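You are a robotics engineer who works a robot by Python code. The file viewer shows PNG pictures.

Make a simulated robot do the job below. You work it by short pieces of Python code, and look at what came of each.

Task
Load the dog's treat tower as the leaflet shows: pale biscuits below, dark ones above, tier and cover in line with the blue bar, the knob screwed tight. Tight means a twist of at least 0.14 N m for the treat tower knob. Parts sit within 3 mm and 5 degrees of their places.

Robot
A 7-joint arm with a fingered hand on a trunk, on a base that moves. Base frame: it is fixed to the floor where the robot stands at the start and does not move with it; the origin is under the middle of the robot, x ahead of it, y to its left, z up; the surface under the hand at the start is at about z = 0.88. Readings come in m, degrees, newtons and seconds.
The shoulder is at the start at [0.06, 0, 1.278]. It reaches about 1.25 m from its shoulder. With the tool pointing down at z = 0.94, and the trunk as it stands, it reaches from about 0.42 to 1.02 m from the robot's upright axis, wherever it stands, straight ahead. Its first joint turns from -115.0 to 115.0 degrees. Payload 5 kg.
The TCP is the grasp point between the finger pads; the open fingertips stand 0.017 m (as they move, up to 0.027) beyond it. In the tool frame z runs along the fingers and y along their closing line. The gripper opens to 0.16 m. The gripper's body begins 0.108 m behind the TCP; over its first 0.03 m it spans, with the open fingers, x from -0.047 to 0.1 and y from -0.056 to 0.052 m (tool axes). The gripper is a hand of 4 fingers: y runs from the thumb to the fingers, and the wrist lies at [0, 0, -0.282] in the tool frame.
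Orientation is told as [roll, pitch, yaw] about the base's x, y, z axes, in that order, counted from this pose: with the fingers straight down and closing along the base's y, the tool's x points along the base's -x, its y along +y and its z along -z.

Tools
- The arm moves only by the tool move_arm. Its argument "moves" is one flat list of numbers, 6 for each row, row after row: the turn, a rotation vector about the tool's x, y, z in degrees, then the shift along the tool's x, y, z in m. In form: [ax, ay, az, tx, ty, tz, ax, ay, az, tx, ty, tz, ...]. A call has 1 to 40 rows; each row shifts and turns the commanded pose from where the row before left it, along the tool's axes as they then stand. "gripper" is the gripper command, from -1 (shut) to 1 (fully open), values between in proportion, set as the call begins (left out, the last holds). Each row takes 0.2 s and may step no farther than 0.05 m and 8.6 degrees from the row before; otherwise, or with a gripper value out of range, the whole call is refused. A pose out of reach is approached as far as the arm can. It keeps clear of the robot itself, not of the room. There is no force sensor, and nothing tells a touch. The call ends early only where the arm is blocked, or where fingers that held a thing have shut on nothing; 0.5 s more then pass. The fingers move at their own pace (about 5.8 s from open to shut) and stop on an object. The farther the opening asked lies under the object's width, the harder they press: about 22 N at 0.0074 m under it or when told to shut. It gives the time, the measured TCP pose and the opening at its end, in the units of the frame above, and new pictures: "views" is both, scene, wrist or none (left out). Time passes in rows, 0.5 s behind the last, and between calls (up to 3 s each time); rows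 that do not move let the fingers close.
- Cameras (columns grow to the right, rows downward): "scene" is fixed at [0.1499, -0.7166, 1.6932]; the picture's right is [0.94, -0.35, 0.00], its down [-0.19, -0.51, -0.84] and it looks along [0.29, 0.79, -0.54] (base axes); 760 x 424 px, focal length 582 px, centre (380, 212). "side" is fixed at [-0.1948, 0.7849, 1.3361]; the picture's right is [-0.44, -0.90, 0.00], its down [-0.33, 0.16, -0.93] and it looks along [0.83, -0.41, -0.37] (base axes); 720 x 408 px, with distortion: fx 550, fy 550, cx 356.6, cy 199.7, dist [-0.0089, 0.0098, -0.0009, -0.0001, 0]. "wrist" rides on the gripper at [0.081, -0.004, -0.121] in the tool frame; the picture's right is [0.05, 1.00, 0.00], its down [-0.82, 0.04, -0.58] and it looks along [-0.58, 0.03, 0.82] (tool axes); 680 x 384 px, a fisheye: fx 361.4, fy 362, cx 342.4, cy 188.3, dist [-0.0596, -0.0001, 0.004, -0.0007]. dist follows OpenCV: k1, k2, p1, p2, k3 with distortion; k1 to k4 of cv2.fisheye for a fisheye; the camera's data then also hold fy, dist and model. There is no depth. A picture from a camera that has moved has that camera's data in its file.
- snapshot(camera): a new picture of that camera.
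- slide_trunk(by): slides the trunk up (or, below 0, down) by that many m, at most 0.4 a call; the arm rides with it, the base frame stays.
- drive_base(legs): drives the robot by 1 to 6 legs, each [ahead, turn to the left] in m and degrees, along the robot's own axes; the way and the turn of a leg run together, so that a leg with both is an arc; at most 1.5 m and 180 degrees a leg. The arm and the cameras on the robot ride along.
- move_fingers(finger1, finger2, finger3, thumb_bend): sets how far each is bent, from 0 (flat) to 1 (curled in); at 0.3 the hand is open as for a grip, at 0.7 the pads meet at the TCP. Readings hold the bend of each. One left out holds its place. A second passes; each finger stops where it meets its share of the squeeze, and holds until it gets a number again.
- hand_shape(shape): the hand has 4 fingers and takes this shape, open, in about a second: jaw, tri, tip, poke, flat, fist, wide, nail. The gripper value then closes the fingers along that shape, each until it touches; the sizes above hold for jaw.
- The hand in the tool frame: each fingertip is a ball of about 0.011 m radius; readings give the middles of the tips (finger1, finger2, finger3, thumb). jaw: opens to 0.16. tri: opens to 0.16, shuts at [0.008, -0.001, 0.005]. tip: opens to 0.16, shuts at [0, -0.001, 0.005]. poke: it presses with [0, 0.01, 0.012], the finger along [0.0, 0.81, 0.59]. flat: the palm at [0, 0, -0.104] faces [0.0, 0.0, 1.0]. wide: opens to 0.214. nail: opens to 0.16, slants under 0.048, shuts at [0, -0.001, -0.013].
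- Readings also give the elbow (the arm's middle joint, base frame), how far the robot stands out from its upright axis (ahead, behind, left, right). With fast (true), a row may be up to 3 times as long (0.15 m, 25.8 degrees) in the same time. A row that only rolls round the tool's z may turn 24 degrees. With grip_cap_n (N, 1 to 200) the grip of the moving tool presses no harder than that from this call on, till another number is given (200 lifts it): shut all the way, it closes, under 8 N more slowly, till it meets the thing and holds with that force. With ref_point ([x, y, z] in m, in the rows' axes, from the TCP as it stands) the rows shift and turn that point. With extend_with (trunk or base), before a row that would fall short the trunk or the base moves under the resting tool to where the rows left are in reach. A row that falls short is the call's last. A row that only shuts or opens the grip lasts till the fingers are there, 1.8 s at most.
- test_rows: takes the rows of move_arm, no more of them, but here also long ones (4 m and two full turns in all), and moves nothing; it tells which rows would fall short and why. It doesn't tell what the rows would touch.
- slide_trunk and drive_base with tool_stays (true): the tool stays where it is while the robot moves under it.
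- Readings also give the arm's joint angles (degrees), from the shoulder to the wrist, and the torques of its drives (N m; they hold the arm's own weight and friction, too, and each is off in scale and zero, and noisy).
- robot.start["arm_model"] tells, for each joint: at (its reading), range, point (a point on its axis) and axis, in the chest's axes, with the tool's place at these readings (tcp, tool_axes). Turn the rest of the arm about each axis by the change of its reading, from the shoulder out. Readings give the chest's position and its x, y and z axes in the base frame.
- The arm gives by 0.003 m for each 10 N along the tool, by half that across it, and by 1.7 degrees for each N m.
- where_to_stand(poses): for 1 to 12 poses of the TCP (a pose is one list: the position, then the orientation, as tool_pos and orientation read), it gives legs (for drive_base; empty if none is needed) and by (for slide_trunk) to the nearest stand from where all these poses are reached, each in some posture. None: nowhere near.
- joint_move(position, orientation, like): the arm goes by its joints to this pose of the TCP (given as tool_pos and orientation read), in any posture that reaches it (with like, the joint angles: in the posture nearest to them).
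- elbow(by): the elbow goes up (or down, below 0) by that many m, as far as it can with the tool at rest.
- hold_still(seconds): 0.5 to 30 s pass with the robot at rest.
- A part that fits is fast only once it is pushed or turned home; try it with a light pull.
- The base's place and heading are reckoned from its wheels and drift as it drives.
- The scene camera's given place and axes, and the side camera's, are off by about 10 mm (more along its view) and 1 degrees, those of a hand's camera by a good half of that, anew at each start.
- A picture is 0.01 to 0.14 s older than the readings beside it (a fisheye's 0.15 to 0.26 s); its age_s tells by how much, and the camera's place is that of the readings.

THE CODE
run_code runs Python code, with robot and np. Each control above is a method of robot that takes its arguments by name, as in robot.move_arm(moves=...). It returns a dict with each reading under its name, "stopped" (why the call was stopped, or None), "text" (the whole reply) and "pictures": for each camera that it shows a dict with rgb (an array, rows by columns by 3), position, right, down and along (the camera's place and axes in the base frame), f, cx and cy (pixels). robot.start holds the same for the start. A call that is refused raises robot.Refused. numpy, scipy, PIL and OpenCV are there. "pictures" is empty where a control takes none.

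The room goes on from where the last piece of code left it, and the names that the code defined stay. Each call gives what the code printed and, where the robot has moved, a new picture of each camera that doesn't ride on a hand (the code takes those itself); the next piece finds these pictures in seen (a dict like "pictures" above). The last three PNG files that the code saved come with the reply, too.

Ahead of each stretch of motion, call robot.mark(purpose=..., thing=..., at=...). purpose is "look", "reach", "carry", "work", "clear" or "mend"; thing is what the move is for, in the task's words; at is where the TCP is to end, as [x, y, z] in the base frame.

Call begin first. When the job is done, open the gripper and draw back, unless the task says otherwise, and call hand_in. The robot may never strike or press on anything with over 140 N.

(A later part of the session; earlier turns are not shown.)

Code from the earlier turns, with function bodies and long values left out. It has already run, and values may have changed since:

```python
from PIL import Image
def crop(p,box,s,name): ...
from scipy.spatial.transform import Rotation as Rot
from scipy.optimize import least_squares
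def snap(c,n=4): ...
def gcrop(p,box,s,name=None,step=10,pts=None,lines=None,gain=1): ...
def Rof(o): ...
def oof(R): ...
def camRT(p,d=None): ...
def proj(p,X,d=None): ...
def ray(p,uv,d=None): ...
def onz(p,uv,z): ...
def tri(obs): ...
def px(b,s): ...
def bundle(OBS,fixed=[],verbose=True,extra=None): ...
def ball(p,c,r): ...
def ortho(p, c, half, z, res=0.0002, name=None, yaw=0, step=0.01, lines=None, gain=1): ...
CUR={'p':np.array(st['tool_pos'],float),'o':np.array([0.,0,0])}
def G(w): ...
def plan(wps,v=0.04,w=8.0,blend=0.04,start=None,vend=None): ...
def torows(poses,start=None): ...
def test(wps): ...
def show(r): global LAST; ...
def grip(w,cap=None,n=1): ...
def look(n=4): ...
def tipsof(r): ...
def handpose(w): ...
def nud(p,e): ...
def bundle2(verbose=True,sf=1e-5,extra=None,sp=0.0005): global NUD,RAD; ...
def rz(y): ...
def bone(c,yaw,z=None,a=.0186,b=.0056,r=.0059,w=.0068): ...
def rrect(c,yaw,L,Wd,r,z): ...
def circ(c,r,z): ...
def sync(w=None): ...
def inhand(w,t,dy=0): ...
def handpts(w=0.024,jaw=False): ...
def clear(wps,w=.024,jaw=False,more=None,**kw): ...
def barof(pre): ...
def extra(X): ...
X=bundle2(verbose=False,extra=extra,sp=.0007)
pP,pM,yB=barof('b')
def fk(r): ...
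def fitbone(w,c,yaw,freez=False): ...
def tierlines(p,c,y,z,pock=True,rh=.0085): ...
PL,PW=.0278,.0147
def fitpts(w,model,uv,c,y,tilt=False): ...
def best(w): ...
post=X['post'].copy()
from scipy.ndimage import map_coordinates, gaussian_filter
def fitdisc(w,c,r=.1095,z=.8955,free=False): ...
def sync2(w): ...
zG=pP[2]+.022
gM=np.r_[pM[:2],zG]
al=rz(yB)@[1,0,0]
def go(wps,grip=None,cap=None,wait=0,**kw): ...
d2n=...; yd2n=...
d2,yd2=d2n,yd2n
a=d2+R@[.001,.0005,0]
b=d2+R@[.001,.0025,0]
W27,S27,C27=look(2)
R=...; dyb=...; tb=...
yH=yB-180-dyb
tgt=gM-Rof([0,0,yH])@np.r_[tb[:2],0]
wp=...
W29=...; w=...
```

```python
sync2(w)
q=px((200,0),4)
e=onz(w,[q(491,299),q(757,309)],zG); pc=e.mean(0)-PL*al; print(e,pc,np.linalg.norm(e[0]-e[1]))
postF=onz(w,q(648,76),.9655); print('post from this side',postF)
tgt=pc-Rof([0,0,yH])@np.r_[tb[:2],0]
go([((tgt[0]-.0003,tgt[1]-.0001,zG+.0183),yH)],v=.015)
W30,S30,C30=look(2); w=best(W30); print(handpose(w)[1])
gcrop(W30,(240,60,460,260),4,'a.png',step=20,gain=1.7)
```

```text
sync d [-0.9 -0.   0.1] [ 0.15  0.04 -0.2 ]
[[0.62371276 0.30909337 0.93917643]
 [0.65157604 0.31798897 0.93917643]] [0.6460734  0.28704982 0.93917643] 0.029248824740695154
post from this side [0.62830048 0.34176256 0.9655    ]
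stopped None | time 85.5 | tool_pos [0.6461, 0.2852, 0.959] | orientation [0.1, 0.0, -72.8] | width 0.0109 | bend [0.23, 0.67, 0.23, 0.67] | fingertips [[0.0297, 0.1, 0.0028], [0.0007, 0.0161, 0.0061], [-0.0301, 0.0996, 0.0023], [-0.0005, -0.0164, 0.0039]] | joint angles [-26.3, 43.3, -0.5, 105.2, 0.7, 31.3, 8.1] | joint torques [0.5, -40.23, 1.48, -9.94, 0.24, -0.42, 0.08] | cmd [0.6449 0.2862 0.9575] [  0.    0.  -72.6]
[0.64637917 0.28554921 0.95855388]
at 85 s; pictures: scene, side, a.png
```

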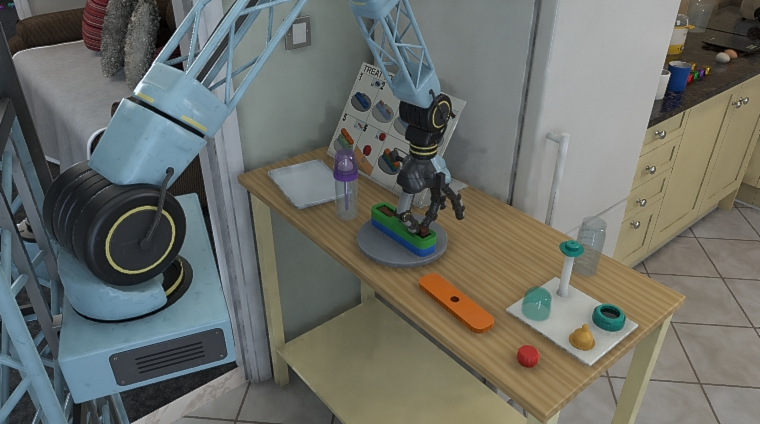

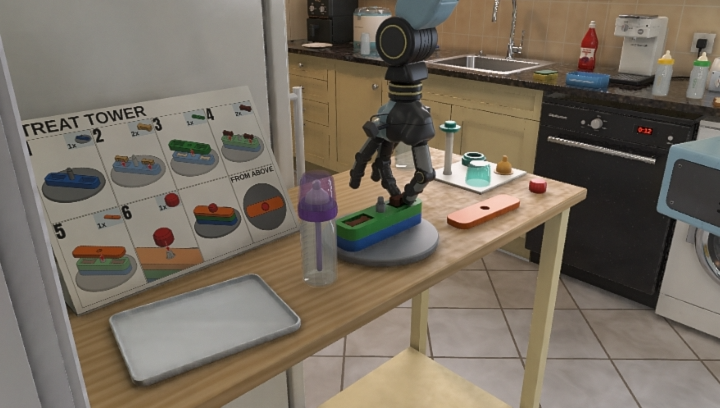

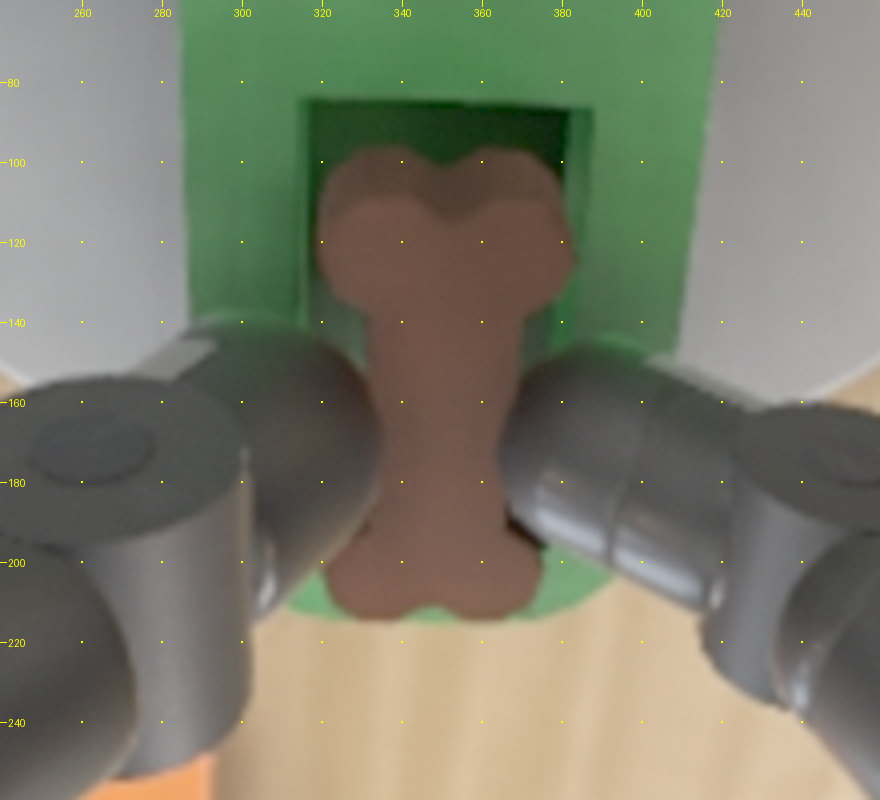

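```python
p0=CUR['p']+.0018*al
go([(p0,yH)],v=.01)
W31=look(2)[0]
gcrop(W31,(240,60,460,260),4,'a.png',step=20,gain=1.7)
```

```text
stopped None | time 86.1 | tool_pos [0.6459, 0.2866, 0.9585] | orientation [0.1, 0.0, -72.8] | width 0.0108 | bend [0.23, 0.67, 0.23, 0.67] | fingertips [[0.0297, 0.1, 0.0028], [0.0007, 0.0161, 0.0061], [-0.0301, 0.0996, 0.0023], [-0.0005, -0.0164, 0.0039]] | joint angles [-26.4, 43.3, -0.5, 105.2, 0.7, 31.3, 8.2] | joint torques [-0.7, -39.95, 1.94, -10.56, 0.31, -0.39, 0.14] | cmd [0.6444 0.2879 0.9575] [  0.    0.  -72.6]
at 86 s; pictures: scene, side, a.png
```

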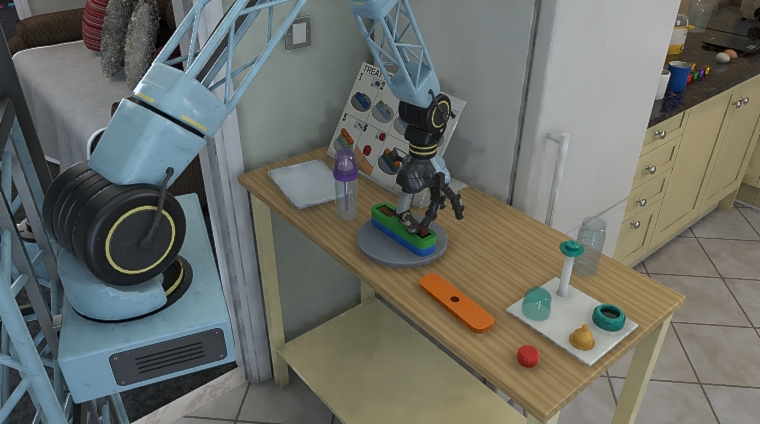

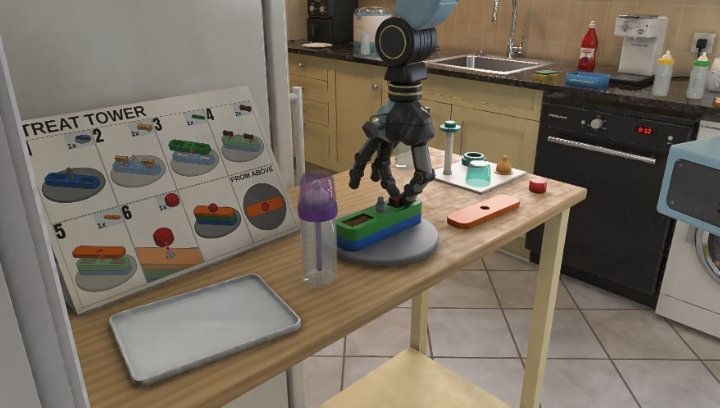

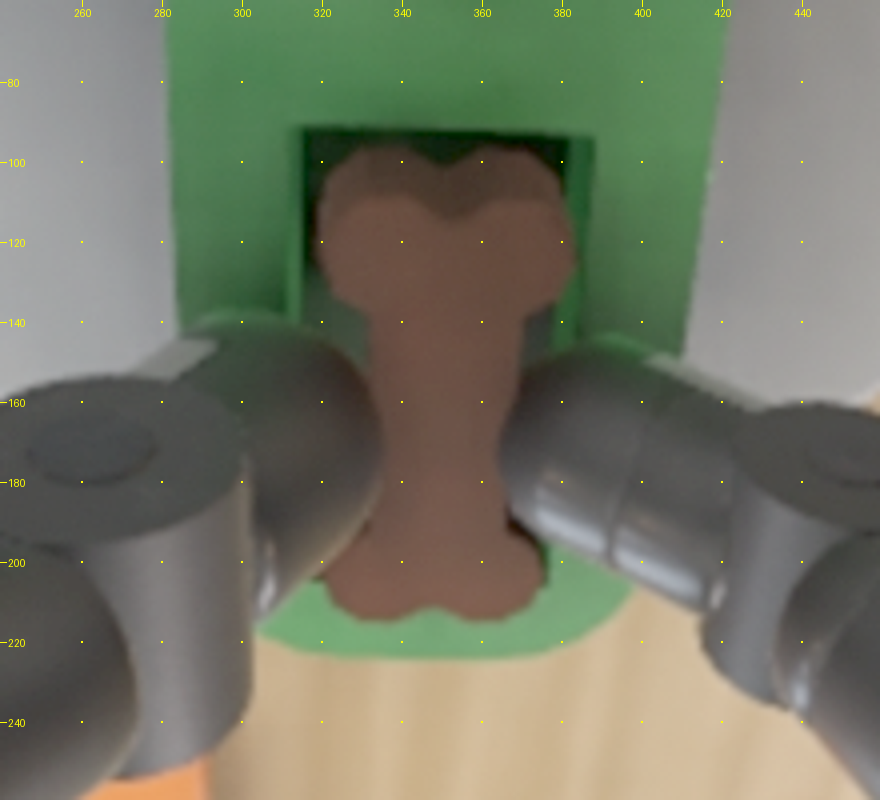

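```python
W31b=look(2)[0]; print(np.abs(W31b['rgb'].astype(int)-W31['rgb']).mean(), W31b['age_s'])
show(robot.hold_still(seconds=.5))
W31c=look(2)[0]
Image.fromarray(np.hstack([np.array(gcrop(p,(270,70,430,240),4,step=20,gain=1.7)) for p in (W31b,W31c)])).save('a.png')
```

```text
7.414524611928105 0.25
stopped None | time 86.6 | tool_pos [0.6459, 0.2866, 0.9585] | orientation [0.2, 0.0, -72.8] | width 0.0109 | bend [0.23, 0.67, 0.23, 0.67] | fingertips [[0.0297, 0.1, 0.0028], [0.0007, 0.0161, 0.0061], [-0.0301, 0.0996, 0.0023], [-0.0005, -0.0164, 0.0039]] | joint angles [-26.4, 43.3, -0.5, 105.2, 0.7, 31.3, 8.2] | joint torques [-0.64, -40.61, 1.49, -9.84, 0.3, -0.39, 0.18] | cmd [0.6444 0.2879 0.9575] [  0.    0.  -72.6]
at 87 s; pictures: scene, side, a.png
```

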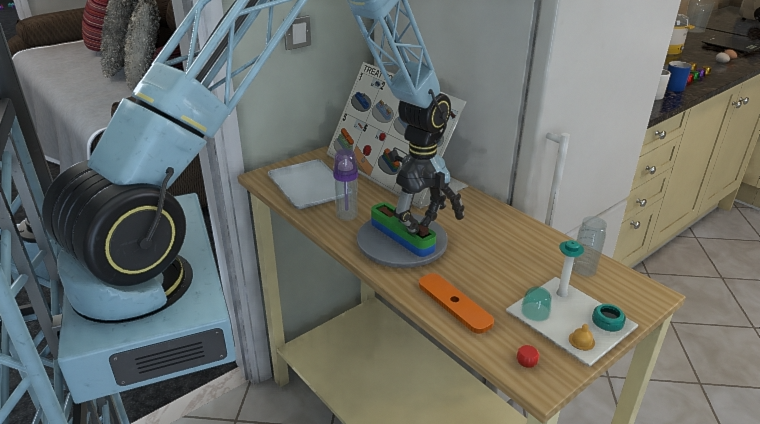

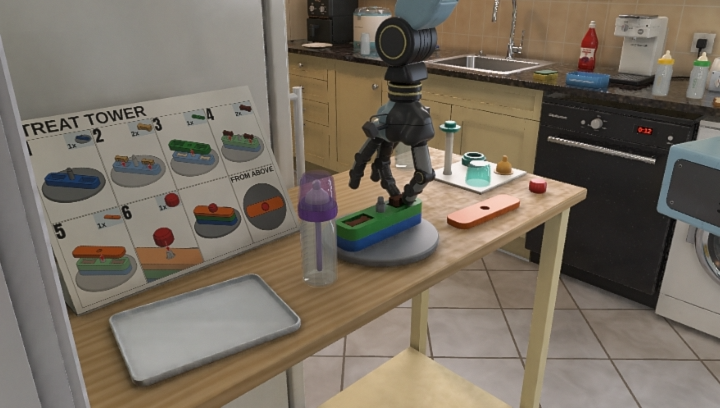

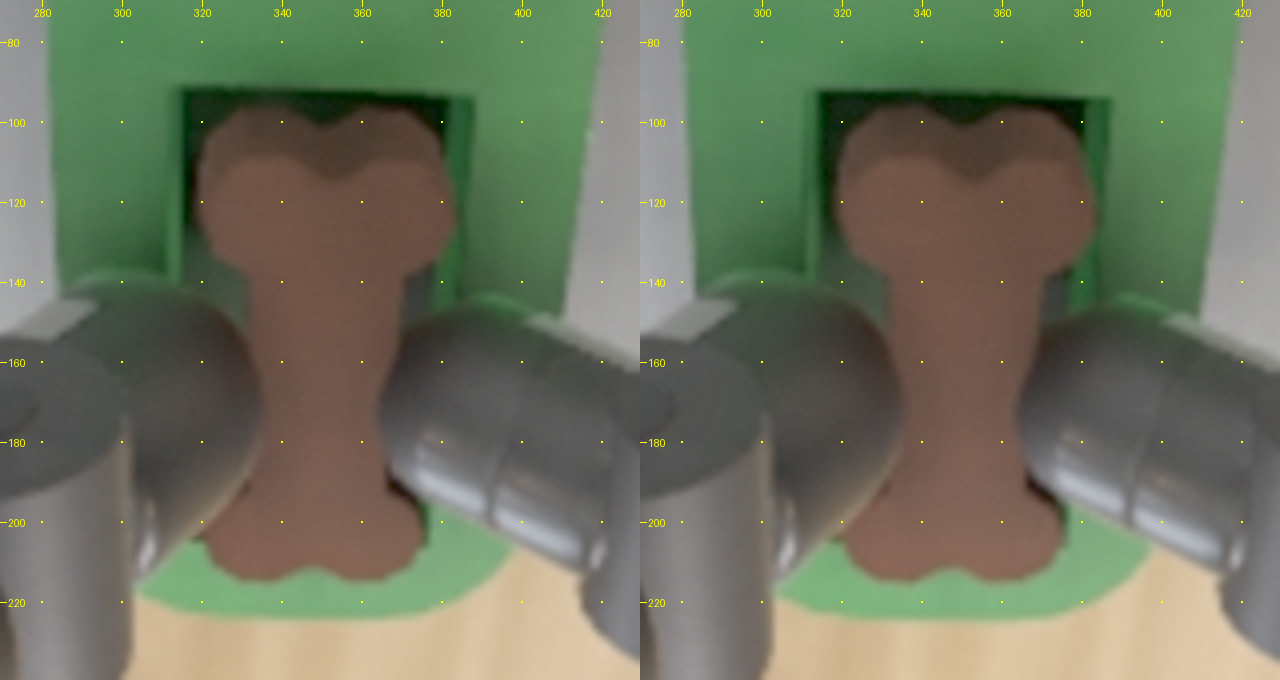

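```python
robot.mark(purpose='clear',thing='dark biscuit',at=CUR['p'].tolist())
grip(0.028)
W32,S32,C32=look(); w=best(W32)
gcrop(W32,(240,20,460,380),3,'a.png',step=20,lines=tierlines(w,post,yB,zG)+[proj(w,bone(gM,yB,zG-.003))],gain=1.5)
oc=X['oh'].copy(); yO=102.
gcrop(C32,(405,260,550,375),9,'b.png',lines=tierlines(C32,oc,yO,oc[2],False)+[proj(C32,rrect(oc,yO,.195,.053,.018,oc[2]-.014))])
gcrop(S32,(430,165,560,240),10,'c.png',lines=tierlines(S32,oc,yO,oc[2],False)+[proj(S32,rrect(oc,yO,.195,.053,.018,oc[2]-.014))])
```

```text
stopped None | time 88.3 | tool_pos [0.6459, 0.2866, 0.9583] | orientation [0.2, 0.0, -72.8] | width 0.0281 | bend [0.03, 0.63, 0.01, 0.62] | fingertips [[0.0303, 0.124, -0.0141], [0.0004, 0.0243, 0.0066], [-0.0304, 0.1246, -0.0151], [-0.0005, -0.0277, 0.0042]] | joint angles [-26.4, 43.3, -0.5, 105.3, 0.7, 31.2, 8.2] | joint torques [-0.89, -40.43, 2.24, -10.19, 0.27, -0.37, 0.16] | cmd [0.6444 0.2879 0.9575] [  0.    0.  -72.6]
at 88 s; pictures: scene, side, a.png, b.png, c.png
```

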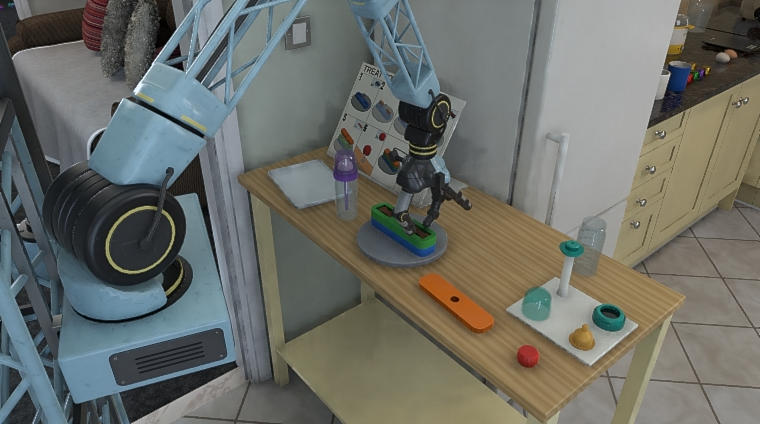

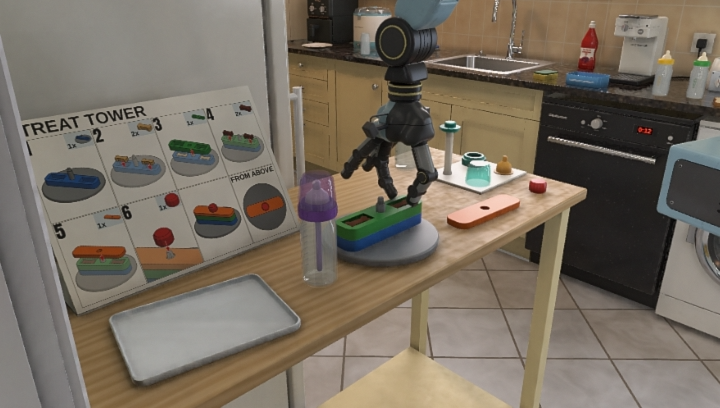

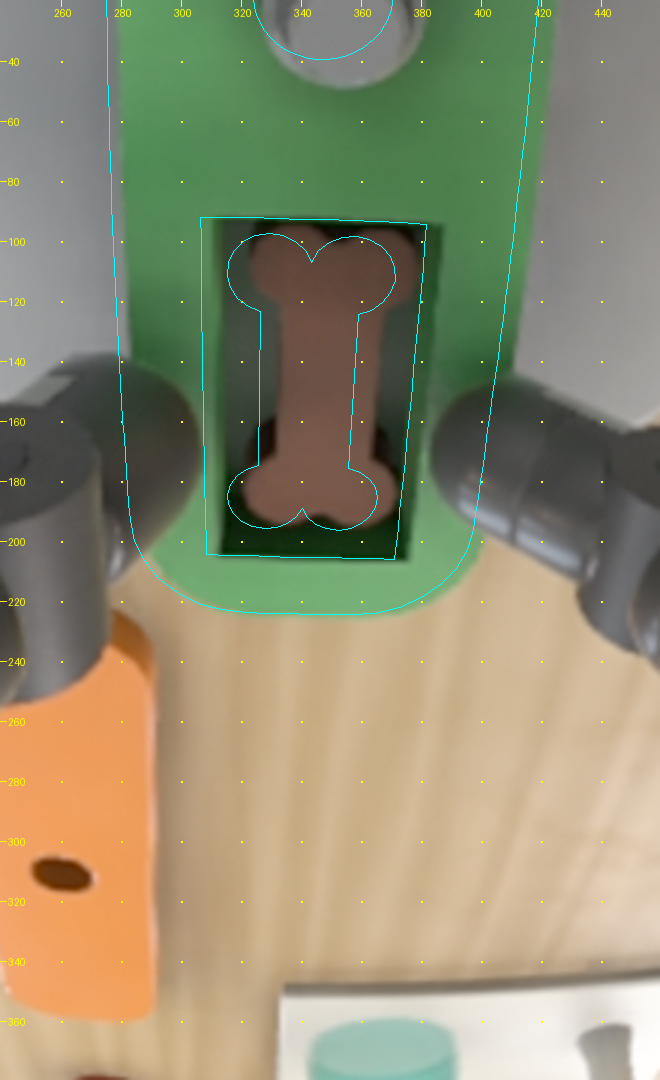

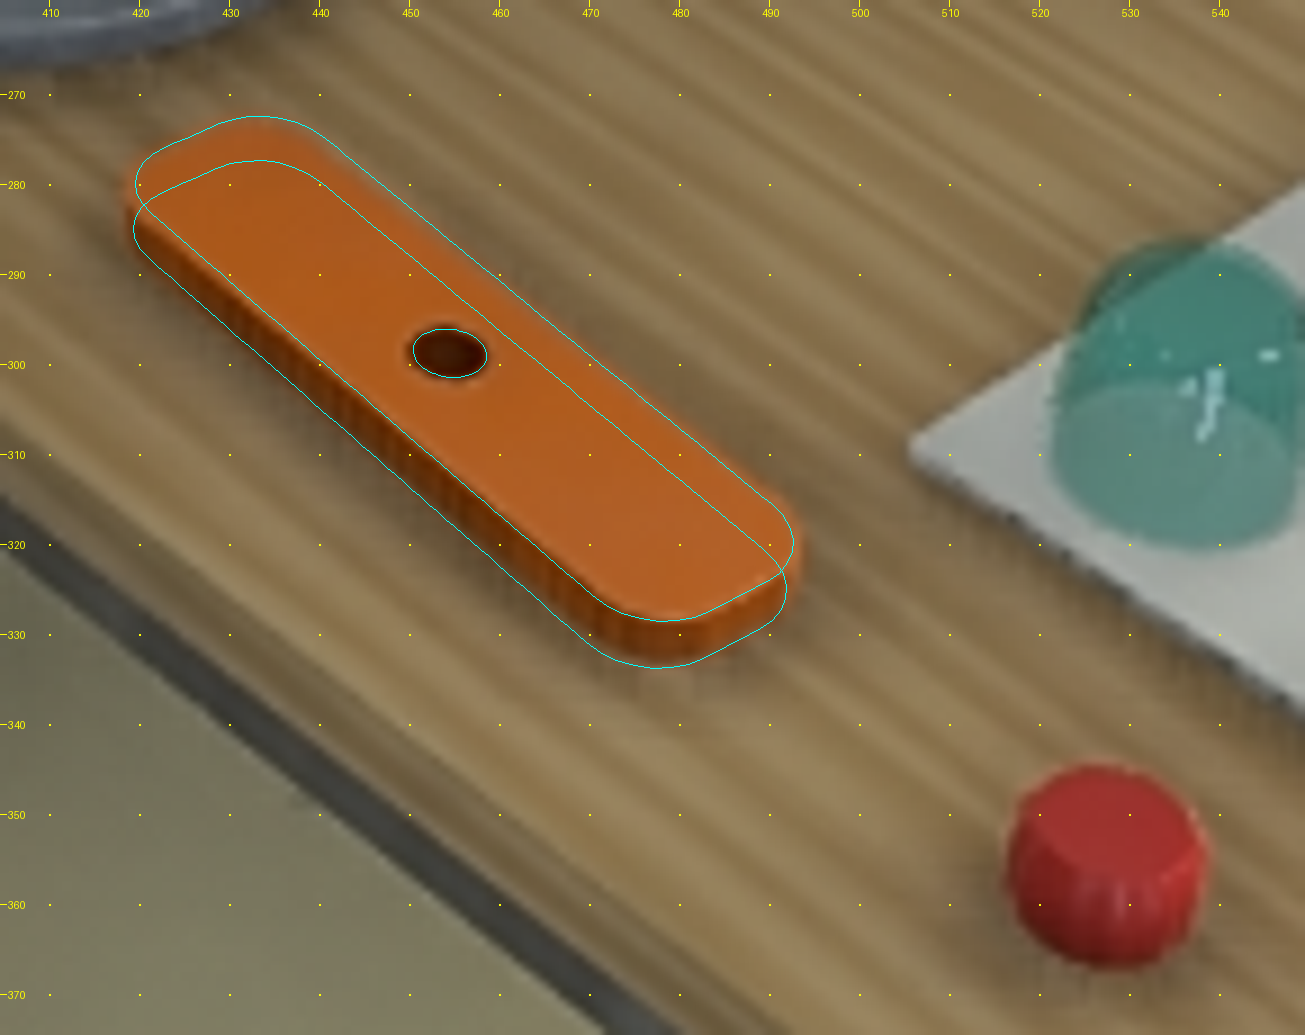

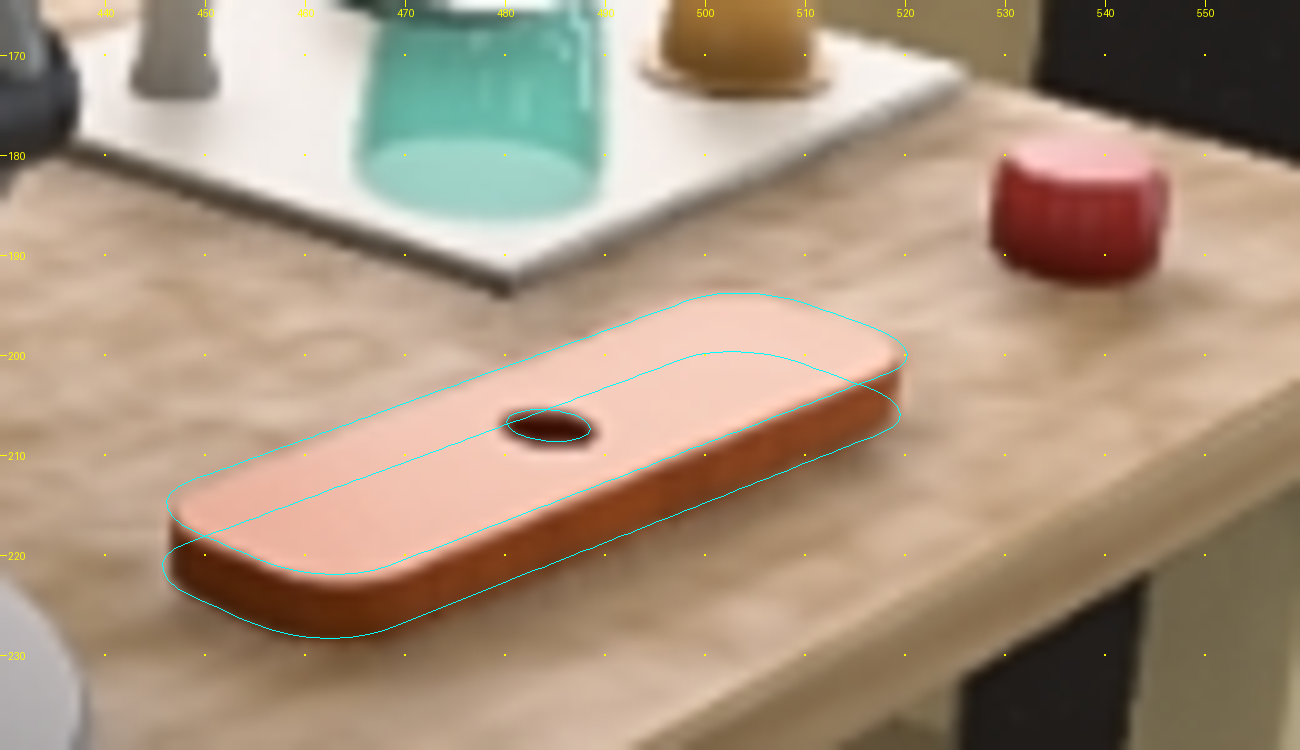

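```python
yO=103.5-180
robot.mark(purpose='clear',thing='dark biscuit',at=[.644,.27,1.02])
go([((.644,.287,.995),yH),((.644,.27,1.02),yH)],v=.03,blend=.02)
robot.mark(purpose='reach',thing='orange cover',at=[oc[0],oc[1],.8985])
show(robot.hand_shape(shape='jaw'))
wp=[((oc[0],oc[1],1.01),yO),((oc[0],oc[1],.94),yO)]
clear(wp,w=.12,jaw=True)
go(wp,blend=.05,v=.019,grip=.076,wait=1)
W33,S33,C33=look(); w=best(W33); print(handpose(w)[1])
gcrop(W33,(180,0,520,340),3.3,'a.png',step=20,lines=tierlines(w,oc,yO,oc[2],False,.0095),gain=1.1)
```

```text
stopped None | time 89.6 | tool_pos [0.6454, 0.2686, 1.0203] | orientation [0.3, 0.1, -72.7] | width 0.0278 | bend [0.01, 0.63, 0.01, 0.63] | fingertips [[0.0292, 0.1249, -0.0147], [0.0004, 0.0243, 0.0066], [-0.0304, 0.1246, -0.0151], [-0.0005, -0.0277, 0.0042]] | joint angles [-24.9, 37.2, -0.4, 106.7, 0.5, 35.8, 6.9] | joint torques [-1.75, -38.18, 2.25, -11.8, 0.32, -0.27, 0.17] | cmd [0.644 0.27  1.02 ] [  0.    0.  -72.6]
stopped None | time 90.5 | tool_pos [0.6449, 0.2686, 1.0199] | orientation [0.2, 0.0, -72.7] | width 0.1596 | bend [0.3, 0.31, 0.29, 0.31] | fingertips [[0.0298, 0.0881, 0.0084], [0.0002, 0.088, 0.0073], [-0.0302, 0.0921, 0.0054], [0.0003, -0.0876, 0.0058]] | joint angles [-25.0, 37.3, -0.5, 106.7, 0.5, 35.8, 7.0] | joint torques [-0.75, -38.51, 1.57, -10.93, 0.29, -0.28, 0.08] | cmd [0.644 0.27  1.02 ] [  0.    0.  -72.6]
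8 rows {'cup': (0.036, [0.636, 0.088, 0.944, -76.5])}
stopped None | time 94.0 | tool_pos [0.6369, 0.0871, 0.9403] | orientation [0.3, 0.2, -76.7] | width 0.0762 | bend [0.51, 0.51, 0.51, 0.51] | fingertips [[0.0297, 0.0497, 0.006], [0.0, 0.0481, 0.0063], [-0.0298, 0.0486, 0.0055], [-0.0013, -0.051, 0.005]] | joint angles [-8.6, 40.9, -0.2, 115.6, 1.0, 23.3, -5.9] | joint torques [-0.29, -38.32, 1.73, -8.08, 0.3, -0.33, 0.13] | cmd [0.6362 0.0884 0.94  ] [  0.    0.  -76.5]
[0.63722828 0.08698292 0.93945239]
at 94 s; pictures: scene, side, a.png
```

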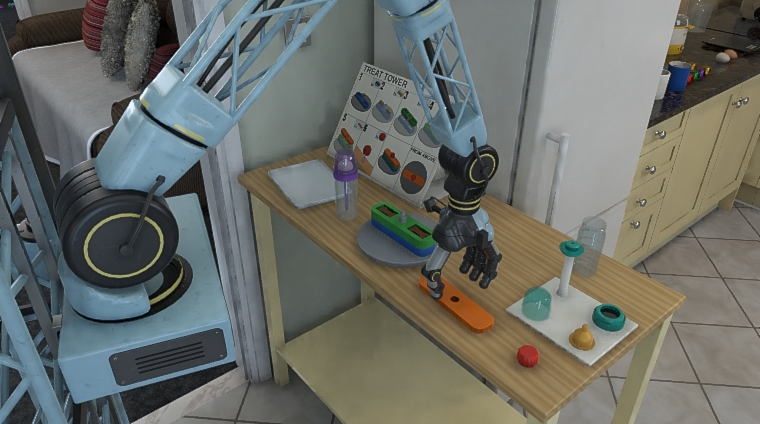

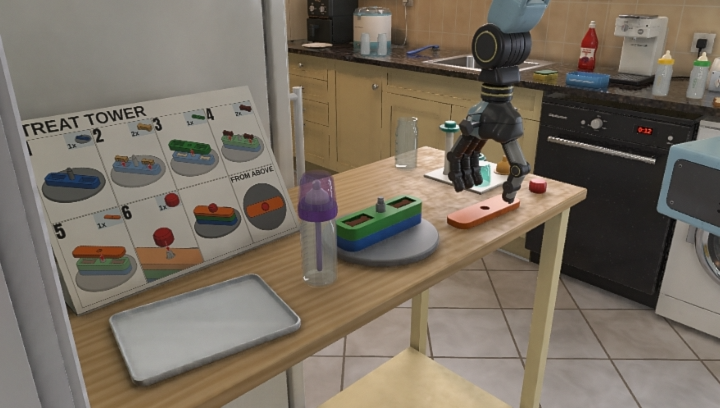

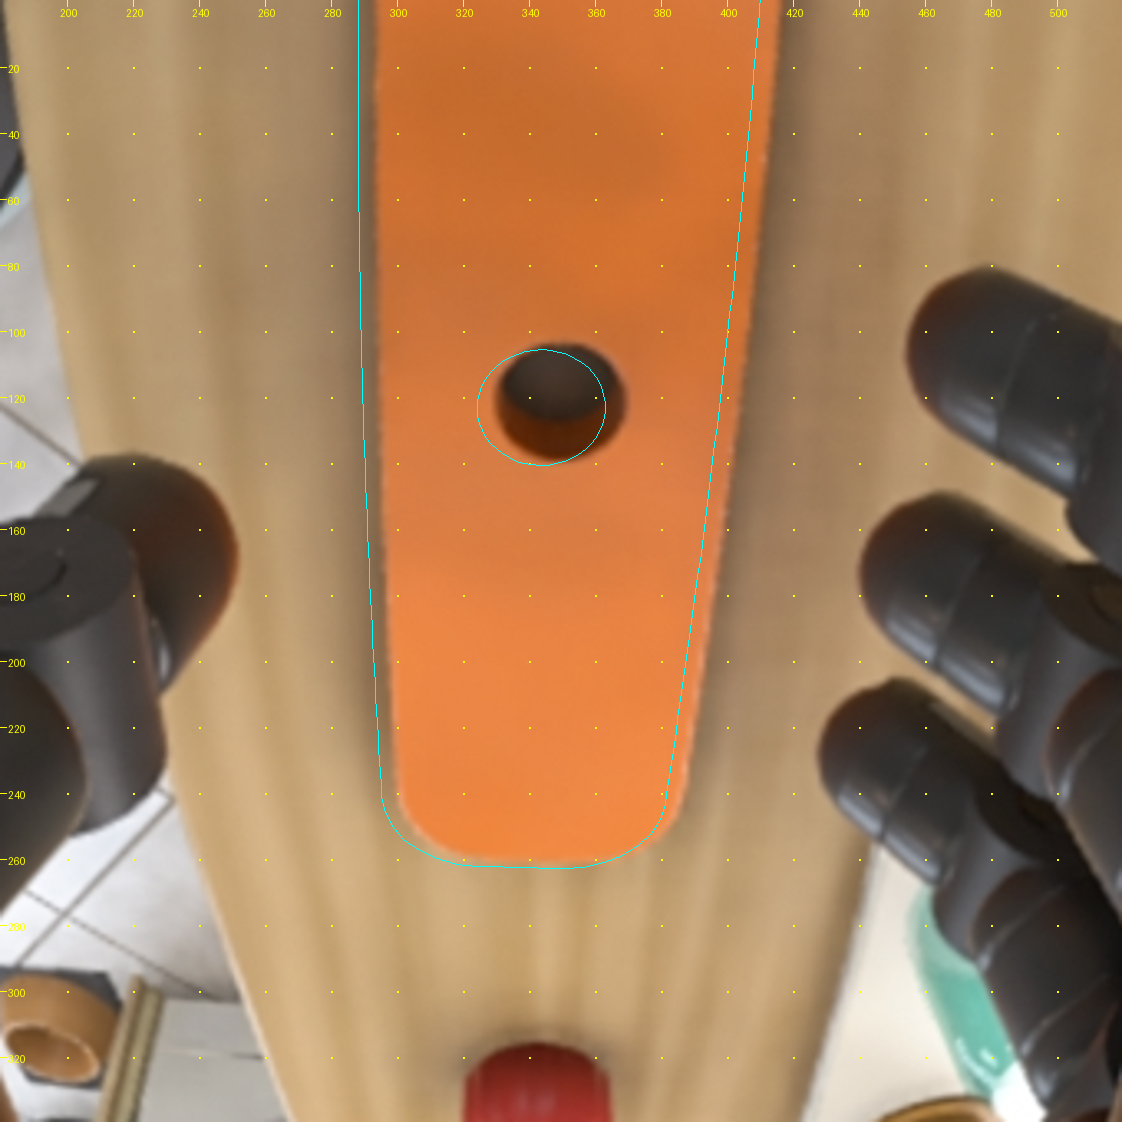

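```python
def fitcover(w,c,y,tilt=False,L=.195,Wd=.0528):
    a=w['rgb'].astype(float); m=gaussian_filter((a[...,0]-a[...,1])/(a[...,0]+a[...,1]+1),.6); br=gaussian_filter(a[...,0],.6)
    x=np.r_[c,y,[0,0] if tilt else []]
    RR=lambda x: rz(x[3])@(Rot.from_euler('xy',x[4:6],degrees=True).as_matrix() if tilt else np.eye(3))
    o=rrect([0,0],0,L,Wd,.018,0)[:-1]; tn=np.roll(o,-1,0)-np.roll(o,1,0); no=np.c_[tn[:,1],-tn[:,0],tn[:,2]]; no/=np.linalg.norm(no,axis=1)[:,None]
    h=circ([0,0],.0096,0)[:-1:2]; M=np.r_[o,h]; N=np.r_[no,-h/.0096]
    for rng in (.005,.0025):
        U=[];I=[]
        for i in range(len(M)):
            uv=proj(w,x[:3]+(M[i]+np.linspace(-rng,rng,61)[:,None]*N[i])@RR(x).T)
            if uv.min()<1 or uv[:,1].max()>382: continue
            s=map_coordinates(m if i<len(o) else br,uv.T[::-1],order=1)
            if (i<len(o) and s[:8].mean()>.2 and s[-8:].mean()<.17 and map_coordinates(br,uv.T[::-1],order=1).min()>100) or (i>=len(o) and s[:8].mean()>1.4*s[-8:].mean()):
                U.append(uv[np.argmax(s<(s[:8].mean()+s[-8:].mean())/2)]); I.append(i)
        t,v=ray(w,U)
        def f(x):
            R=RR(x); t2=R.T@(t-x[:3]); v2=v@R; Y=t2-v2*(t2[2]/v2[:,2])[:,None]
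            return np.r_[((Y-M[I])*N[I]).sum(1)*1000,(x[2]-c[2])/.002]
        s=least_squares(f,x,loss='soft_l1',f_scale=.3,x_scale='jac'); x=s.x
    print('cover',len(U),x.round(4),s.fun.std().round(2)); return x
x=fitcover(w,oc+[.002,.001,0],yO); oc=x[:3]; yO=x[3]
sync2(w)
assert np.linalg.norm(oc-X['oh'])<.006
go([((oc[0]-.0005,oc[1],.898),yO)],v=.018,grip=.066)
grip(0,cap=12)
W34,S34,C34=look(); w=best(W34); print(handpose(w)[1])
x=fitcover(w,oc,yO); fitcover(w,oc,yO,True)
gcrop(W34,(180,0,520,384),3,'a.png',step=20,lines=tierlines(w,x[:3],x[3],x[2],False,.0095),gain=1.1)
gcrop(S34,(430,165,560,240),8,'b.png')
```

```text
cover 135 [  0.6383   0.0914   0.8954 -76.3657] 0.37
sync d [ 1.1 -1.4 -0.5] [ 0.26  0.25 -0.09]
stopped None | time 95.3 | tool_pos [0.6356, 0.091, 0.8985] | orientation [-0.2, -0.2, -76.6] | width 0.0643 | bend [0.54, 0.53, 0.54, 0.54] | fingertips [[0.0305, 0.0432, 0.006], [0.0, 0.044, 0.006], [-0.0304, 0.043, 0.0066], [0.0006, -0.0445, 0.0048]] | joint angles [-9.6, 45.3, -0.6, 114.6, 0.8, 20.2, -5.0] | joint torques [-0.48, -38.79, 1.64, -7.1, 0.2, -0.32, 0.12] | cmd [0.6378 0.0914 0.898 ] [  0.    0.  -76.4]
stopped None | time 96.7 | tool_pos [0.6358, 0.0911, 0.8984] | orientation [-0.1, -0.2, -76.6] | width 0.0493 | bend [0.57, 0.57, 0.57, 0.58] | fingertips [[0.0302, 0.0364, 0.0059], [-0.0003, 0.0367, 0.0063], [-0.0298, 0.0359, 0.006], [0.0004, -0.0374, 0.0042]] | joint angles [-9.6, 45.3, -0.6, 114.6, 0.8, 20.1, -5.0] | joint torques [-0.08, -38.35, 2.26, -7.4, 0.26, -0.16, 0.14] | cmd [0.6378 0.0914 0.898 ] [  0.    0.  -76.4]
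[0.63692101 0.09133765 0.8982551 ]
cover 88 [  0.6379   0.0892   0.8939 -76.0709] 0.28
cover 88 [  0.6378   0.0899   0.8952 -76.1929  -0.1679   0.6017] 0.18
at 97 s; pictures: scene, side, a.png, b.png
```

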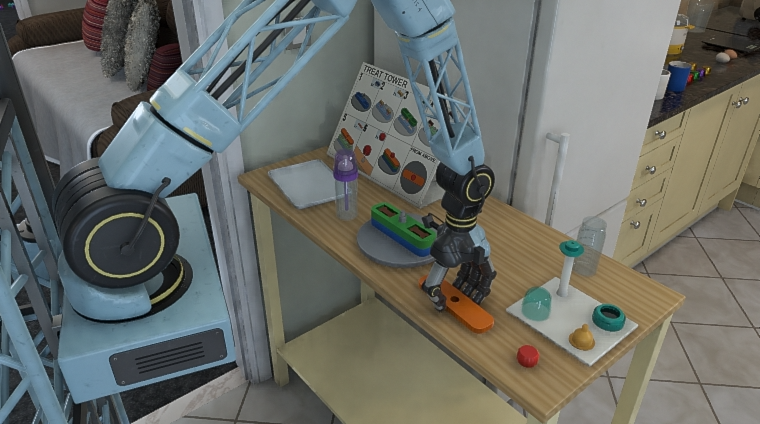

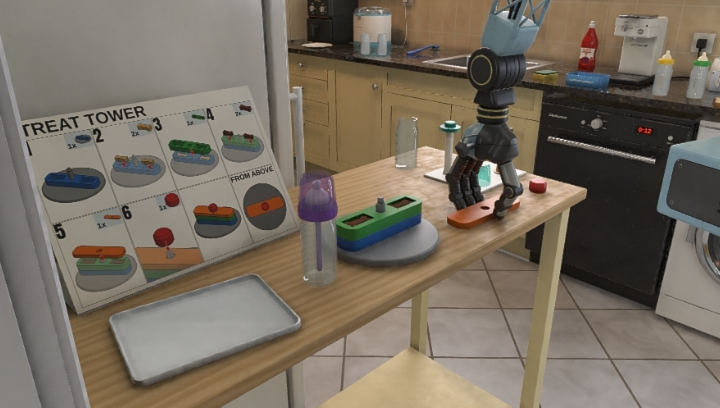

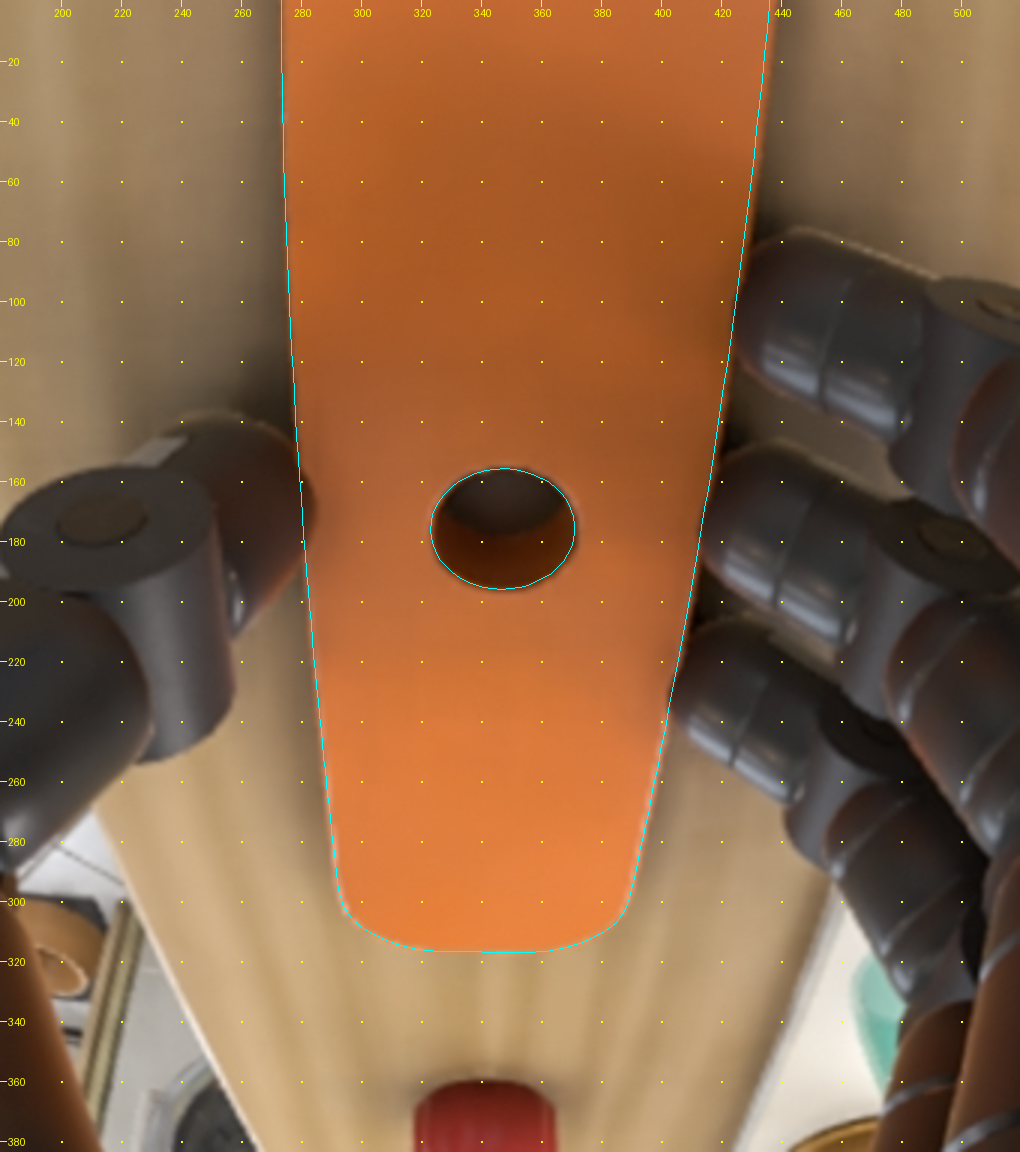

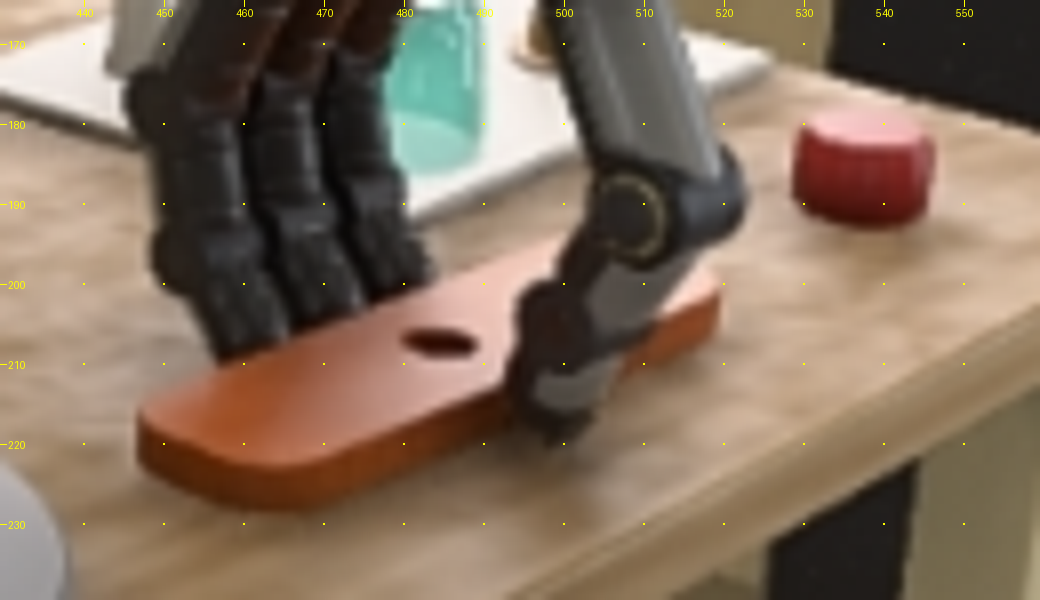

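```python
R,t=handpose(w); to=R.T@(x[:3]-t); dyO=x[3]-oof(R)[2]; print(to,dyO)
postF=post+[.0015,.0005,0]
yH=yB-180-dyO
tgt=postF-Rof([0,0,yH])@np.r_[to[:2],0]
robot.mark(purpose='carry',thing='orange cover',at=[tgt[0],tgt[1],.957])
go([((CUR['p'][0],CUR['p'][1],.925),yO)],v=.018)
w=best(look(1)[0]); x=fitcover(w,*inhand(w,to,dyO),True); R,t=handpose(w); print(R.T@(x[:3]-t))
if np.linalg.norm(R.T@(x[:3]-t)-to)<.003 and np.abs(x[4:]).max()<2.5:
    sync2(w)
    wp=[((.637,.10,1.015),yO),((tgt[0],tgt[1],1.015),yH),((tgt[0],tgt[1],.991),yH)]
    clear(wp,w=.05,jaw=True)
    go(wp,blend=.05,v=.028,wait=1)
    W35,S35,C35=look(); w=best(W35); print(handpose(w)[1])
    x=fitcover(w,*inhand(w,to,dyO)); dc=fitdisc(w,post)
    for ww in (W29,W32): fitdisc(best(ww),post)
    gcrop(W35,(100,0,600,384),2.8,'a.png',step=20,lines=tierlines(w,x[:3],x[3],x[2],False,.0095)+[proj(w,circ(post,.1095,.8955)),proj(w,circ(postF,.006,.9655))],gain=1.3)
    gcrop(S35,(320,160,445,270),9,'b.png',gain=1.3,lines=[proj(S35,circ(post,.0095,x[2]))])
```

```text
[-0.0022712   0.00044858  0.00439103] 0.4914793718553909
stopped None | time 98.0 | tool_pos [0.6381, 0.0914, 0.9259] | orientation [-0.2, -0.2, -76.6] | width 0.049 | bend [0.58, 0.58, 0.57, 0.58] | fingertips [[0.0299, 0.0347, 0.0067], [-0.0003, 0.0367, 0.0063], [-0.0298, 0.0359, 0.006], [0.0004, -0.0374, 0.0042]] | joint angles [-9.6, 42.5, -0.7, 115.1, 0.7, 22.5, -5.0] | joint torques [-0.69, -38.43, 1.69, -8.29, 0.19, -0.1, 0.11] | cmd [0.6378 0.0914 0.925 ] [  0.    0.  -76.4]
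cover 114 [  0.6387   0.0893   0.9223 -76.2333  -0.4409   0.585 ] 0.16
[-0.00167275  0.00062239  0.0031302 ]
sync d [-0.  -0.6  0.5] [-0.13 -0.13 -0.19]
11 rows {'bottle': (0.064, [0.628, 0.344, 0.991, -72.841]), 'cup': (0.048, [0.638, 0.091, 0.931, -76.542])}
stopped None | time 101.1 | tool_pos [0.628, 0.3455, 0.9925] | orientation [-0.3, 0.0, -72.5] | width 0.049 | bend [0.58, 0.58, 0.57, 0.58] | fingertips [[0.0299, 0.0347, 0.0067], [-0.0003, 0.0367, 0.0063], [-0.0298, 0.0359, 0.006], [0.0004, -0.0374, 0.0042]] | joint angles [-31.4, 41.4, -0.2, 103.2, 0.2, 35.6, 13.7] | joint torques [-0.42, -41.54, 1.85, -11.0, 0.4, -0.35, 0.13] | cmd [0.6277 0.3435 0.991 ] [  0.    0.  -72.8]
[0.62772852 0.34526003 0.99114178]
cover 108 [  0.6291   0.3432   0.9865 -72.2549] 0.3
disc 42 [0.6279 0.343  0.1074] 0.00016
disc 64 [0.6282 0.342  0.1076] 0.00015
disc 57 [0.6288 0.3417 0.1086] 0.00017
at 101 s; pictures: scene, side, a.png, b.png
```

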